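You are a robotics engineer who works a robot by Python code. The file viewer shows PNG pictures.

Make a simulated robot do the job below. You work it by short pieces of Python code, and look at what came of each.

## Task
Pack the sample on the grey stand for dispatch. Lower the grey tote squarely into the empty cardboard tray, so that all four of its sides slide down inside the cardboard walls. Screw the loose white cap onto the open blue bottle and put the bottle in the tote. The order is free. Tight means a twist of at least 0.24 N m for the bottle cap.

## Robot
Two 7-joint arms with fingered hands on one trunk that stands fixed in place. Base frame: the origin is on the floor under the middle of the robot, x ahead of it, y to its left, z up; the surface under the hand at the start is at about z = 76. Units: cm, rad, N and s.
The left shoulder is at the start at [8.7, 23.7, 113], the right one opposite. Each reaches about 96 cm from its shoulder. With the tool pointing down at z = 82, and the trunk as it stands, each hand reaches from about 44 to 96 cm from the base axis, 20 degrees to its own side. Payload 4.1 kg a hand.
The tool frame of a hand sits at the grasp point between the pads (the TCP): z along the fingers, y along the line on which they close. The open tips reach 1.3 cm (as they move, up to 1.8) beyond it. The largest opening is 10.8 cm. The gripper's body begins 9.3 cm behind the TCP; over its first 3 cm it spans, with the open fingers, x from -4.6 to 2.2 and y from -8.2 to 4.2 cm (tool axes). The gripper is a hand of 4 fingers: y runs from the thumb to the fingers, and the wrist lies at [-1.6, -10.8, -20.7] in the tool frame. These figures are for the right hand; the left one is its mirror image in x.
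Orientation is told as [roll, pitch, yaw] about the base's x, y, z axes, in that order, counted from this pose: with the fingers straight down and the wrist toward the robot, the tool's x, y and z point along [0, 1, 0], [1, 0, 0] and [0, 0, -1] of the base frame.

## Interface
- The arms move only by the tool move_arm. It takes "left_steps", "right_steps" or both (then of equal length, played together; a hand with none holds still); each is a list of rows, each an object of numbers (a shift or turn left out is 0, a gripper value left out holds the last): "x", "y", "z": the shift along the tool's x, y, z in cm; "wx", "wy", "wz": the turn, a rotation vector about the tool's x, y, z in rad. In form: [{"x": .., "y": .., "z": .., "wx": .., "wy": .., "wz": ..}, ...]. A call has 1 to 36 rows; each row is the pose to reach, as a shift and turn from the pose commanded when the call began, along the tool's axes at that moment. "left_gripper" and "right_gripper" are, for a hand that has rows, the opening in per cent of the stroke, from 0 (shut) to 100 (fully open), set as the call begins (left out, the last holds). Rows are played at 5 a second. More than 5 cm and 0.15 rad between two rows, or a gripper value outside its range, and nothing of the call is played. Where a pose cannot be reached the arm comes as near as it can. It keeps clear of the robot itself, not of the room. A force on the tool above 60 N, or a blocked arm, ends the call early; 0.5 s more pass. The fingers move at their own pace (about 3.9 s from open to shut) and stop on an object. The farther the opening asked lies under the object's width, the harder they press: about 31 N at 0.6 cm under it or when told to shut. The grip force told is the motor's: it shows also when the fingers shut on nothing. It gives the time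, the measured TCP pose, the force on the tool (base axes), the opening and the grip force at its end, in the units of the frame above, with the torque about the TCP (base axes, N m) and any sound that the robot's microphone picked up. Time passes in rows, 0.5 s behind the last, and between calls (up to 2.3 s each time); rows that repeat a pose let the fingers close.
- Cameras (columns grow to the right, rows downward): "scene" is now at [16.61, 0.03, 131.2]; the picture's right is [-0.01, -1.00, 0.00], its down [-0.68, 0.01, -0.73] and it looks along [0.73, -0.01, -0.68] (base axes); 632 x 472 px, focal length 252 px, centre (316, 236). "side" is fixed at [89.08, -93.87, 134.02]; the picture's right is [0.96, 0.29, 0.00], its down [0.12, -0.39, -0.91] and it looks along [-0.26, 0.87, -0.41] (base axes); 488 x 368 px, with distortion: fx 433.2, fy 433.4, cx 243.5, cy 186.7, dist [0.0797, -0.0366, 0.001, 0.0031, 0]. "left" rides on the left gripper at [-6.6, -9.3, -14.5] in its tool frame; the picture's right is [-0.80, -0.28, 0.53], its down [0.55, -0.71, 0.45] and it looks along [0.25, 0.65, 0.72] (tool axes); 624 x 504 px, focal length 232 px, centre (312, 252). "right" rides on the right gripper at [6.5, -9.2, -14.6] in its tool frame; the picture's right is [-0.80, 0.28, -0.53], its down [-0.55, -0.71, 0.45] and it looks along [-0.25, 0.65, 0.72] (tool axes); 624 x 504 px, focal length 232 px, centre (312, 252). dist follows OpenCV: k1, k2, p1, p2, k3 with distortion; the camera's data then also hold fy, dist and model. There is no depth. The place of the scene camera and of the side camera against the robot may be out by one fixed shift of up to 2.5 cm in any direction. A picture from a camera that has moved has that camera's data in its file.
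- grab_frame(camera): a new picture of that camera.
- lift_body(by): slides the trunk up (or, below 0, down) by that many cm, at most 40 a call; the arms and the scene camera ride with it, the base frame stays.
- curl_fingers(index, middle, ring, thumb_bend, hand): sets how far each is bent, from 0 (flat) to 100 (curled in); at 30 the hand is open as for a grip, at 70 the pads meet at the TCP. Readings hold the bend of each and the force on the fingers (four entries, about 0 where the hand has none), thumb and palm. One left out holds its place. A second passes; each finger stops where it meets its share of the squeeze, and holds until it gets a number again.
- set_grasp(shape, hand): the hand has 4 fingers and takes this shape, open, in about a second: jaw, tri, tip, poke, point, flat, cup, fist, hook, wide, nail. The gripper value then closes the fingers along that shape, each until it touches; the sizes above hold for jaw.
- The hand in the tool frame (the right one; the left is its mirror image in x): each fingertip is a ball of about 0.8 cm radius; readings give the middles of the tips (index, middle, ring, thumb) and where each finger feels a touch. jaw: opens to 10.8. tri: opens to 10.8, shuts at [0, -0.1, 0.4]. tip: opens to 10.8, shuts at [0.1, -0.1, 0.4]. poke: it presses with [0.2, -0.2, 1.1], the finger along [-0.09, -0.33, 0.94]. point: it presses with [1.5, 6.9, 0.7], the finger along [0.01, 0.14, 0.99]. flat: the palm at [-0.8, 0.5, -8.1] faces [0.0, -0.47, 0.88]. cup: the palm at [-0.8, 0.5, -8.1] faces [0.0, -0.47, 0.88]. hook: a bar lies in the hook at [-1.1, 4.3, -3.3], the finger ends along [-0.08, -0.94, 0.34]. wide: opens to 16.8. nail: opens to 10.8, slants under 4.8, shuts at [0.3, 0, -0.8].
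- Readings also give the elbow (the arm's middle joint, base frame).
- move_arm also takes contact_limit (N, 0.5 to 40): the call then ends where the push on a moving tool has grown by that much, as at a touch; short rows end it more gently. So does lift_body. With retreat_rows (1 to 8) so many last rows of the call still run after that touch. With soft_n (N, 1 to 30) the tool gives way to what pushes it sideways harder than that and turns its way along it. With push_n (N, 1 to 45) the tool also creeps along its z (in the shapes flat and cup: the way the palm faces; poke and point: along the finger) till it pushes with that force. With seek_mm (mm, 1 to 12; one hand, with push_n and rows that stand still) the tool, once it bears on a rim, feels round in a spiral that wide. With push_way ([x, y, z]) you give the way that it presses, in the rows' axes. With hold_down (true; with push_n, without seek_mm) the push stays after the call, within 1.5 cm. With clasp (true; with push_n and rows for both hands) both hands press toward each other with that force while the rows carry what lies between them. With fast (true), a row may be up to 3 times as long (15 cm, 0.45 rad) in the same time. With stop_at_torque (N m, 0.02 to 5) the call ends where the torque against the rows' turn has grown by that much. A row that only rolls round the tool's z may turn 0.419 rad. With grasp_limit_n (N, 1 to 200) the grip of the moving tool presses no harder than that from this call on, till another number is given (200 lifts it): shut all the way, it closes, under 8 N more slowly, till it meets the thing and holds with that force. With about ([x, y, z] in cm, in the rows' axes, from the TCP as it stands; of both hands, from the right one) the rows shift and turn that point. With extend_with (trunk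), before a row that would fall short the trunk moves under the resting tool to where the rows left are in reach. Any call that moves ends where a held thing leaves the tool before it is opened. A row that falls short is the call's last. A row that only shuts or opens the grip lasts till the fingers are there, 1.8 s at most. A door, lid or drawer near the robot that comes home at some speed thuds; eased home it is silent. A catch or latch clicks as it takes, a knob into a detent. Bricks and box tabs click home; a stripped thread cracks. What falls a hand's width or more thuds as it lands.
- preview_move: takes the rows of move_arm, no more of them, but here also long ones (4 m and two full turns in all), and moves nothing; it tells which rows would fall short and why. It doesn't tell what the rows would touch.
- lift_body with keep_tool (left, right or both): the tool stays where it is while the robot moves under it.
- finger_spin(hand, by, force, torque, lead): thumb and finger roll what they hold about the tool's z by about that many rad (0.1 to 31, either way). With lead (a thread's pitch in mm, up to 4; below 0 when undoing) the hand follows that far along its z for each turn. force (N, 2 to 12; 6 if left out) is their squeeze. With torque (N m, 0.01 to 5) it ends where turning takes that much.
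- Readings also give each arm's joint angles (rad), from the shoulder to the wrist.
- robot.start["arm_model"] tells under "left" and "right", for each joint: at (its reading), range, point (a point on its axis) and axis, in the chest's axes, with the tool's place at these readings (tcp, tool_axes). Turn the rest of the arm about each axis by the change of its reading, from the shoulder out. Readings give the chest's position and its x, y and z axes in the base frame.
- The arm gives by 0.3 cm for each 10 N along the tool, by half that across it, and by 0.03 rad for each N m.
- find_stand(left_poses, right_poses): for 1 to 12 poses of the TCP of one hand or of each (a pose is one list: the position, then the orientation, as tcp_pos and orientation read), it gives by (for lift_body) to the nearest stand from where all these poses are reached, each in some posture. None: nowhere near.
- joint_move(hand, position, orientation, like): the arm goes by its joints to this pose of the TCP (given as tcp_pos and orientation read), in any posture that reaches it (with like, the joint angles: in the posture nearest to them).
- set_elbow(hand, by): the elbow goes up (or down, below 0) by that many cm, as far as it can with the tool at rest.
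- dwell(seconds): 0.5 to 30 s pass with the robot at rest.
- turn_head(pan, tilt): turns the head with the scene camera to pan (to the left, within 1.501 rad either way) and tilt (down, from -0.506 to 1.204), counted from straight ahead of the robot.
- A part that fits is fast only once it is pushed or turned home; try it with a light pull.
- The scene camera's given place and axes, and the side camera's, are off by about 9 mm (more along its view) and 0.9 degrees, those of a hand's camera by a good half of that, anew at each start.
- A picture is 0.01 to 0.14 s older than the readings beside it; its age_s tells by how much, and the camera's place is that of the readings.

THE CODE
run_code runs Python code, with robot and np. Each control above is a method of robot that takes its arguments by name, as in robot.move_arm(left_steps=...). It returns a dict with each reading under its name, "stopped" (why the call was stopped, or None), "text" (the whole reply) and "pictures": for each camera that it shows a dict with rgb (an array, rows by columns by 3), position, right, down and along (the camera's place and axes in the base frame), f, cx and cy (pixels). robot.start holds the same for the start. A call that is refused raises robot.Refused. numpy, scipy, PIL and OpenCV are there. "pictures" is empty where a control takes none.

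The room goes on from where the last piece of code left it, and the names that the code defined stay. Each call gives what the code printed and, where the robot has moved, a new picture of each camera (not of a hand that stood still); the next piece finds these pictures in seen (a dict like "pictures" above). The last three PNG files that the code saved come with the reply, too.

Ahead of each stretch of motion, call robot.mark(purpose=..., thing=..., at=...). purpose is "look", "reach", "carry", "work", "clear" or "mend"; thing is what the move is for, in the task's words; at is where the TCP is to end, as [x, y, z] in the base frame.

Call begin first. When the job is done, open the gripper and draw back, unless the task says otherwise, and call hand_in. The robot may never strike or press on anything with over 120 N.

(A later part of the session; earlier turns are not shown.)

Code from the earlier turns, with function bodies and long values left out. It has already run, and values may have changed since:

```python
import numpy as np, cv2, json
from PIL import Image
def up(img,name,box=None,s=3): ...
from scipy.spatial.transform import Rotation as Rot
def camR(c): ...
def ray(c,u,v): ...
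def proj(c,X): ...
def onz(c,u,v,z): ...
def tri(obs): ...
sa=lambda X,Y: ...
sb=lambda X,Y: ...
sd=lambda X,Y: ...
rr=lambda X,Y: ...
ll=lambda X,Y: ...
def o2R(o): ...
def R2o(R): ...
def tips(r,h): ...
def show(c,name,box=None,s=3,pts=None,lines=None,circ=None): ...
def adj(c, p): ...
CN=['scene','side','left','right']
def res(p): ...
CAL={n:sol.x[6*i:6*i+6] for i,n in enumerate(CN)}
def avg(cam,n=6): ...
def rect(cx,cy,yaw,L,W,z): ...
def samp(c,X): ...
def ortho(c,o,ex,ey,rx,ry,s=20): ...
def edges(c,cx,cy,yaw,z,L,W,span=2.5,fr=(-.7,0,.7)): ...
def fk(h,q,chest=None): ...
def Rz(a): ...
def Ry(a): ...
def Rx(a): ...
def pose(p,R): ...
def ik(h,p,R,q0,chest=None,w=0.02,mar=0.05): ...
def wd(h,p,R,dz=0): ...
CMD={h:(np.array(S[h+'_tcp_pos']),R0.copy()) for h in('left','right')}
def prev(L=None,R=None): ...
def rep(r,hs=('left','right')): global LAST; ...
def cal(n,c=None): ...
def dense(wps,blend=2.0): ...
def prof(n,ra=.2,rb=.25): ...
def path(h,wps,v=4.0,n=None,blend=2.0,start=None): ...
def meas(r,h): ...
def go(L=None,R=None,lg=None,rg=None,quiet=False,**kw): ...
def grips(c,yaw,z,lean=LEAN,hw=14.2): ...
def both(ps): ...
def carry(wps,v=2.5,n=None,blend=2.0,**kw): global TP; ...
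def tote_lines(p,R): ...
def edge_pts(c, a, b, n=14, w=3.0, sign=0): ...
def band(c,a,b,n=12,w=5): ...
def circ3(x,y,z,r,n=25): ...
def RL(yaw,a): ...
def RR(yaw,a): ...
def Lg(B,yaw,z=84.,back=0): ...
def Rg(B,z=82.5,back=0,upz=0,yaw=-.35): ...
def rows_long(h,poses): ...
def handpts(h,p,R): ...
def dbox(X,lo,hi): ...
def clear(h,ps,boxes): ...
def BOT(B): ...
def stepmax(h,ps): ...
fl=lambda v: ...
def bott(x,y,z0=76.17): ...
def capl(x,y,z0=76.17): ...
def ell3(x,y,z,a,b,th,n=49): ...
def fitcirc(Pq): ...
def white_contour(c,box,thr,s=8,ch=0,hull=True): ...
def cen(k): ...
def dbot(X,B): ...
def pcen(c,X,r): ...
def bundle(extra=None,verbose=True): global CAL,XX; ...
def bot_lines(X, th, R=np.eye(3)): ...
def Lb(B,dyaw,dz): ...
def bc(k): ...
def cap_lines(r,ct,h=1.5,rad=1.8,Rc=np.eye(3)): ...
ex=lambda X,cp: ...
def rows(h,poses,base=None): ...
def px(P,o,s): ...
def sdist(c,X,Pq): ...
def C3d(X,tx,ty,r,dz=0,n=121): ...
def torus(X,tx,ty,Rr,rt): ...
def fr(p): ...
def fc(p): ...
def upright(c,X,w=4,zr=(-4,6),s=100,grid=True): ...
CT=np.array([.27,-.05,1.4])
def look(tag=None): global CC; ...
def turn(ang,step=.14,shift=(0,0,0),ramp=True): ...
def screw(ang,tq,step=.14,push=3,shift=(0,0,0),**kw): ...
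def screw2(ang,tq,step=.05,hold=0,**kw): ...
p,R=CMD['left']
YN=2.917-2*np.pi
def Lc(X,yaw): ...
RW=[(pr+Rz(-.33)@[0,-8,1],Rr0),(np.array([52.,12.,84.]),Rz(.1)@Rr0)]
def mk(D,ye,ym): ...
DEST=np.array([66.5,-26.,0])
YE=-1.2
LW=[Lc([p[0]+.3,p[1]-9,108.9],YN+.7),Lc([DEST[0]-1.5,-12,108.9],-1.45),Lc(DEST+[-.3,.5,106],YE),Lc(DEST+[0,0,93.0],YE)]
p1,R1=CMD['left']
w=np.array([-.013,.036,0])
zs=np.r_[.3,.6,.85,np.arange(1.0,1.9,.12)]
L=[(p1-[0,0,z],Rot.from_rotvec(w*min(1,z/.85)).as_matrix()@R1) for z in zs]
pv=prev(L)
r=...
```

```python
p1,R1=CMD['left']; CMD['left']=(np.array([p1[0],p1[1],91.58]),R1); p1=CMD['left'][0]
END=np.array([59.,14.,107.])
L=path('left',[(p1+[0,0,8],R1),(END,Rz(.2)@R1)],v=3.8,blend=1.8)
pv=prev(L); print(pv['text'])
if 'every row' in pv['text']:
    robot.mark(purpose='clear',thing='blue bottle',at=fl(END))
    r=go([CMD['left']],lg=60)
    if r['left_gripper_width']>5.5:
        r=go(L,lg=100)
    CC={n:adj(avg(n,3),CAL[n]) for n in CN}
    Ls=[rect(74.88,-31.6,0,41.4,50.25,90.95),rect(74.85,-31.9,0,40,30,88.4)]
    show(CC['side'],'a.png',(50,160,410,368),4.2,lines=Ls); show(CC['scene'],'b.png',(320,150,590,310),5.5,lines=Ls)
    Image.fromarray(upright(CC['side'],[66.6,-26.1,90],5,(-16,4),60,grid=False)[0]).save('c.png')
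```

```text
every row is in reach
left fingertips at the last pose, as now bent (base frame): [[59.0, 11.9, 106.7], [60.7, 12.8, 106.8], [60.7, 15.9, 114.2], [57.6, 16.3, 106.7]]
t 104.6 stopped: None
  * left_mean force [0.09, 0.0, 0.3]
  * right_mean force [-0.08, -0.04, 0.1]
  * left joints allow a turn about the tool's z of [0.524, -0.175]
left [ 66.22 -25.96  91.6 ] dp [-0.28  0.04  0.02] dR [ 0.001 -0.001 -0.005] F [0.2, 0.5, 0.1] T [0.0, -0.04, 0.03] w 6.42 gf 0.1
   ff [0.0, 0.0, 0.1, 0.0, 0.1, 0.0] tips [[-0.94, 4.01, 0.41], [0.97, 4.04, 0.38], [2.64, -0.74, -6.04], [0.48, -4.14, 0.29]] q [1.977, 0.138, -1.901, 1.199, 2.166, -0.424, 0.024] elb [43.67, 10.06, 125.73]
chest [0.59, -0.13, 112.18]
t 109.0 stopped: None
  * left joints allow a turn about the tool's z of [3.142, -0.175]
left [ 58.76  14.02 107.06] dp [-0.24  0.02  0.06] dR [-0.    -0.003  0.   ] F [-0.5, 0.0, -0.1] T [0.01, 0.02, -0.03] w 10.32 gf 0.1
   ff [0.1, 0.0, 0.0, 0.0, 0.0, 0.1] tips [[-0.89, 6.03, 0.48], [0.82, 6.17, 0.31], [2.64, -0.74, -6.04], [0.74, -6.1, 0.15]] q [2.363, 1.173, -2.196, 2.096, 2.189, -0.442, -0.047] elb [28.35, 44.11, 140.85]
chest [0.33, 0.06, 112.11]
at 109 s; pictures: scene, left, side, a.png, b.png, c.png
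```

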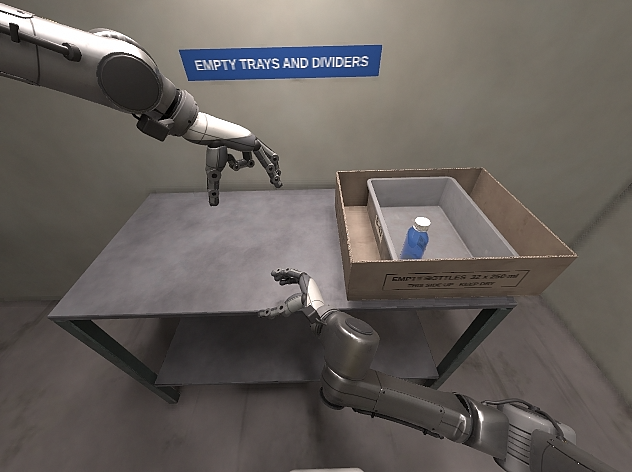

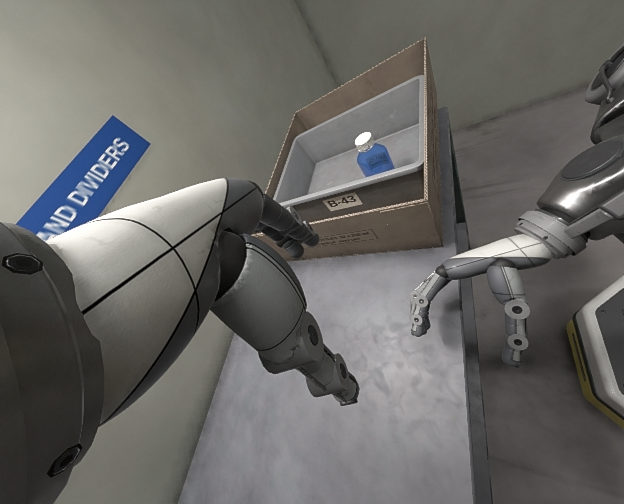

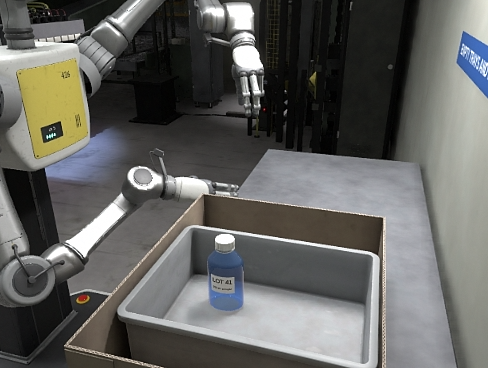

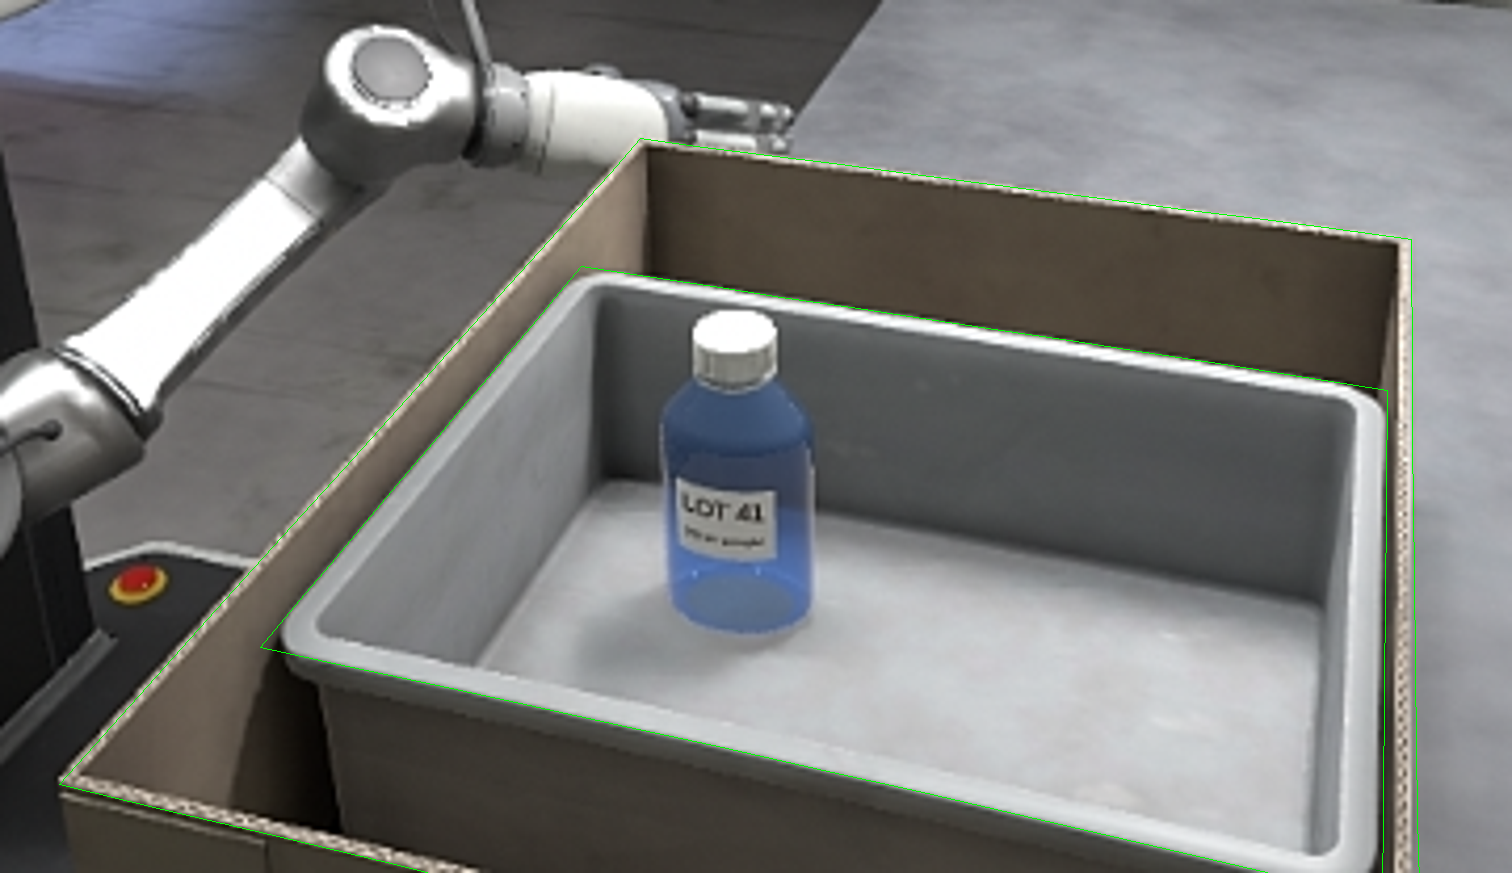

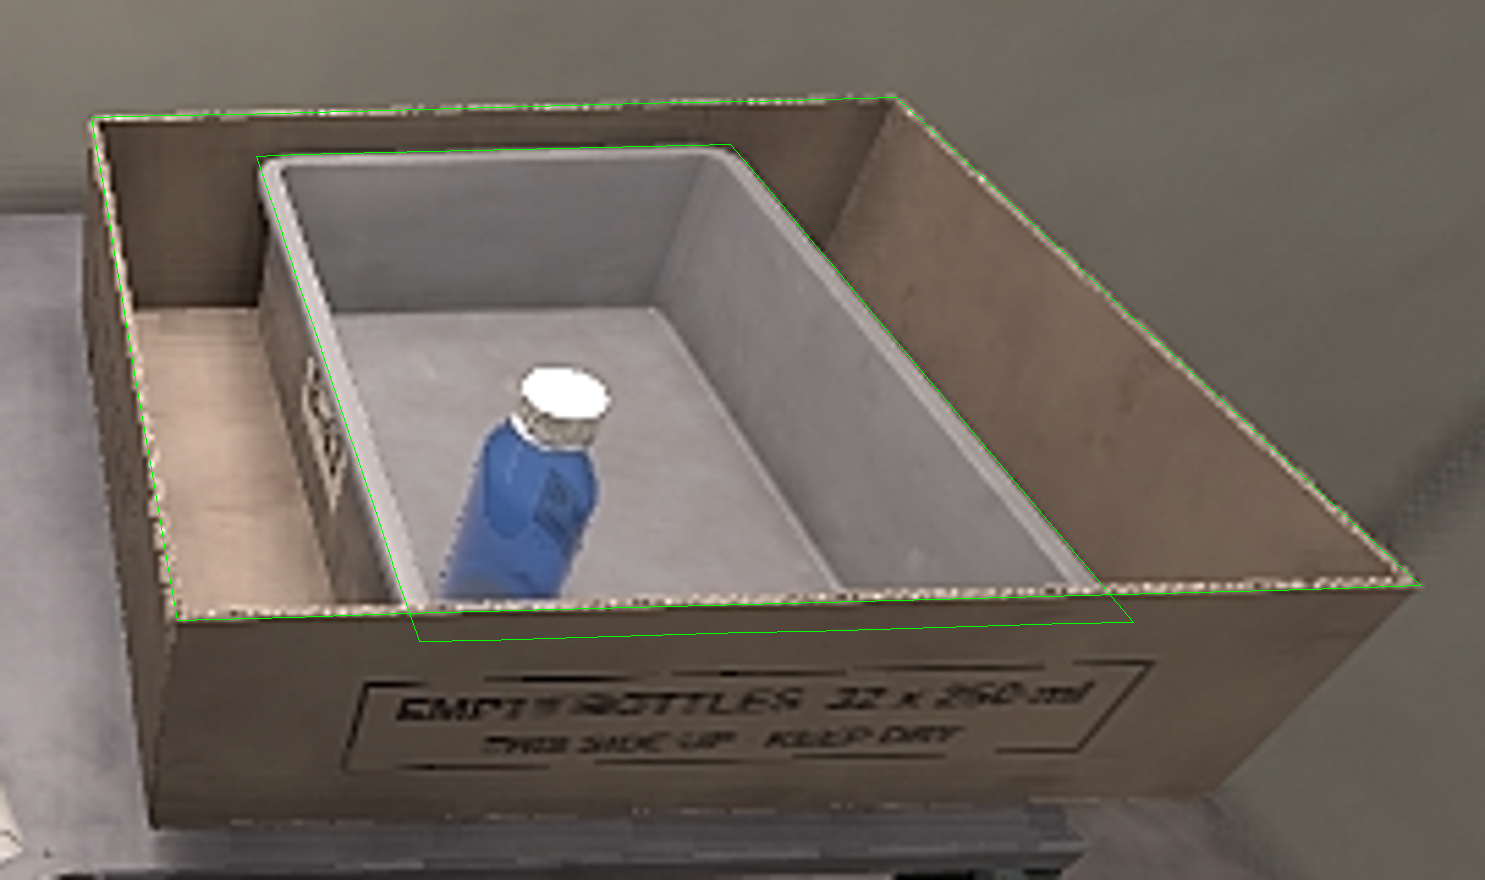

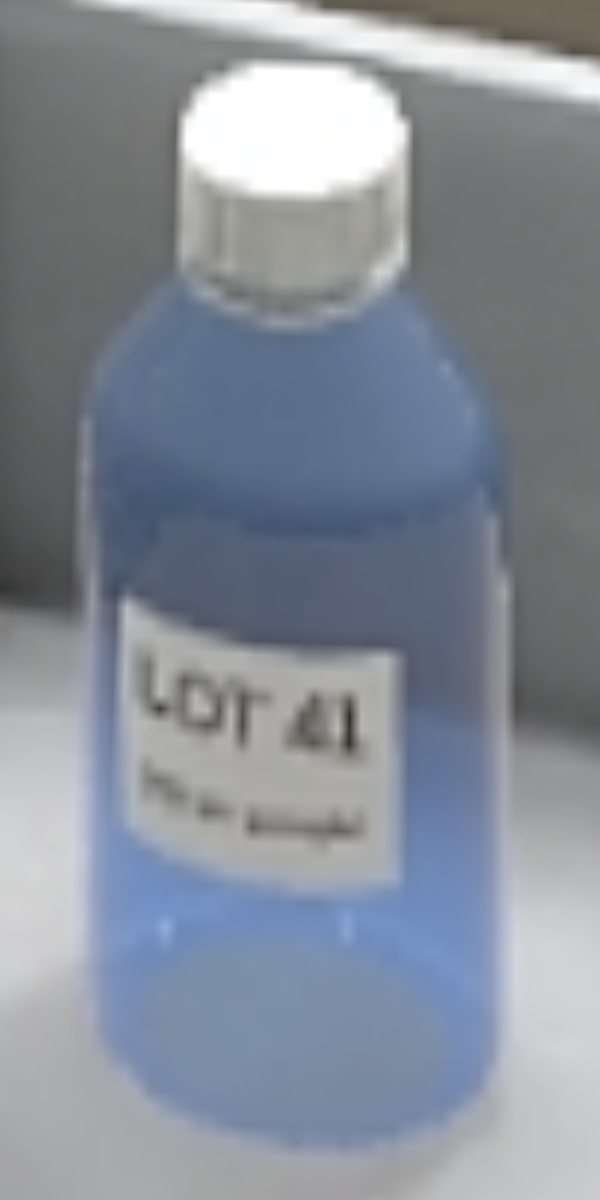

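Request:
hand_in()

```text
Handed in.
```

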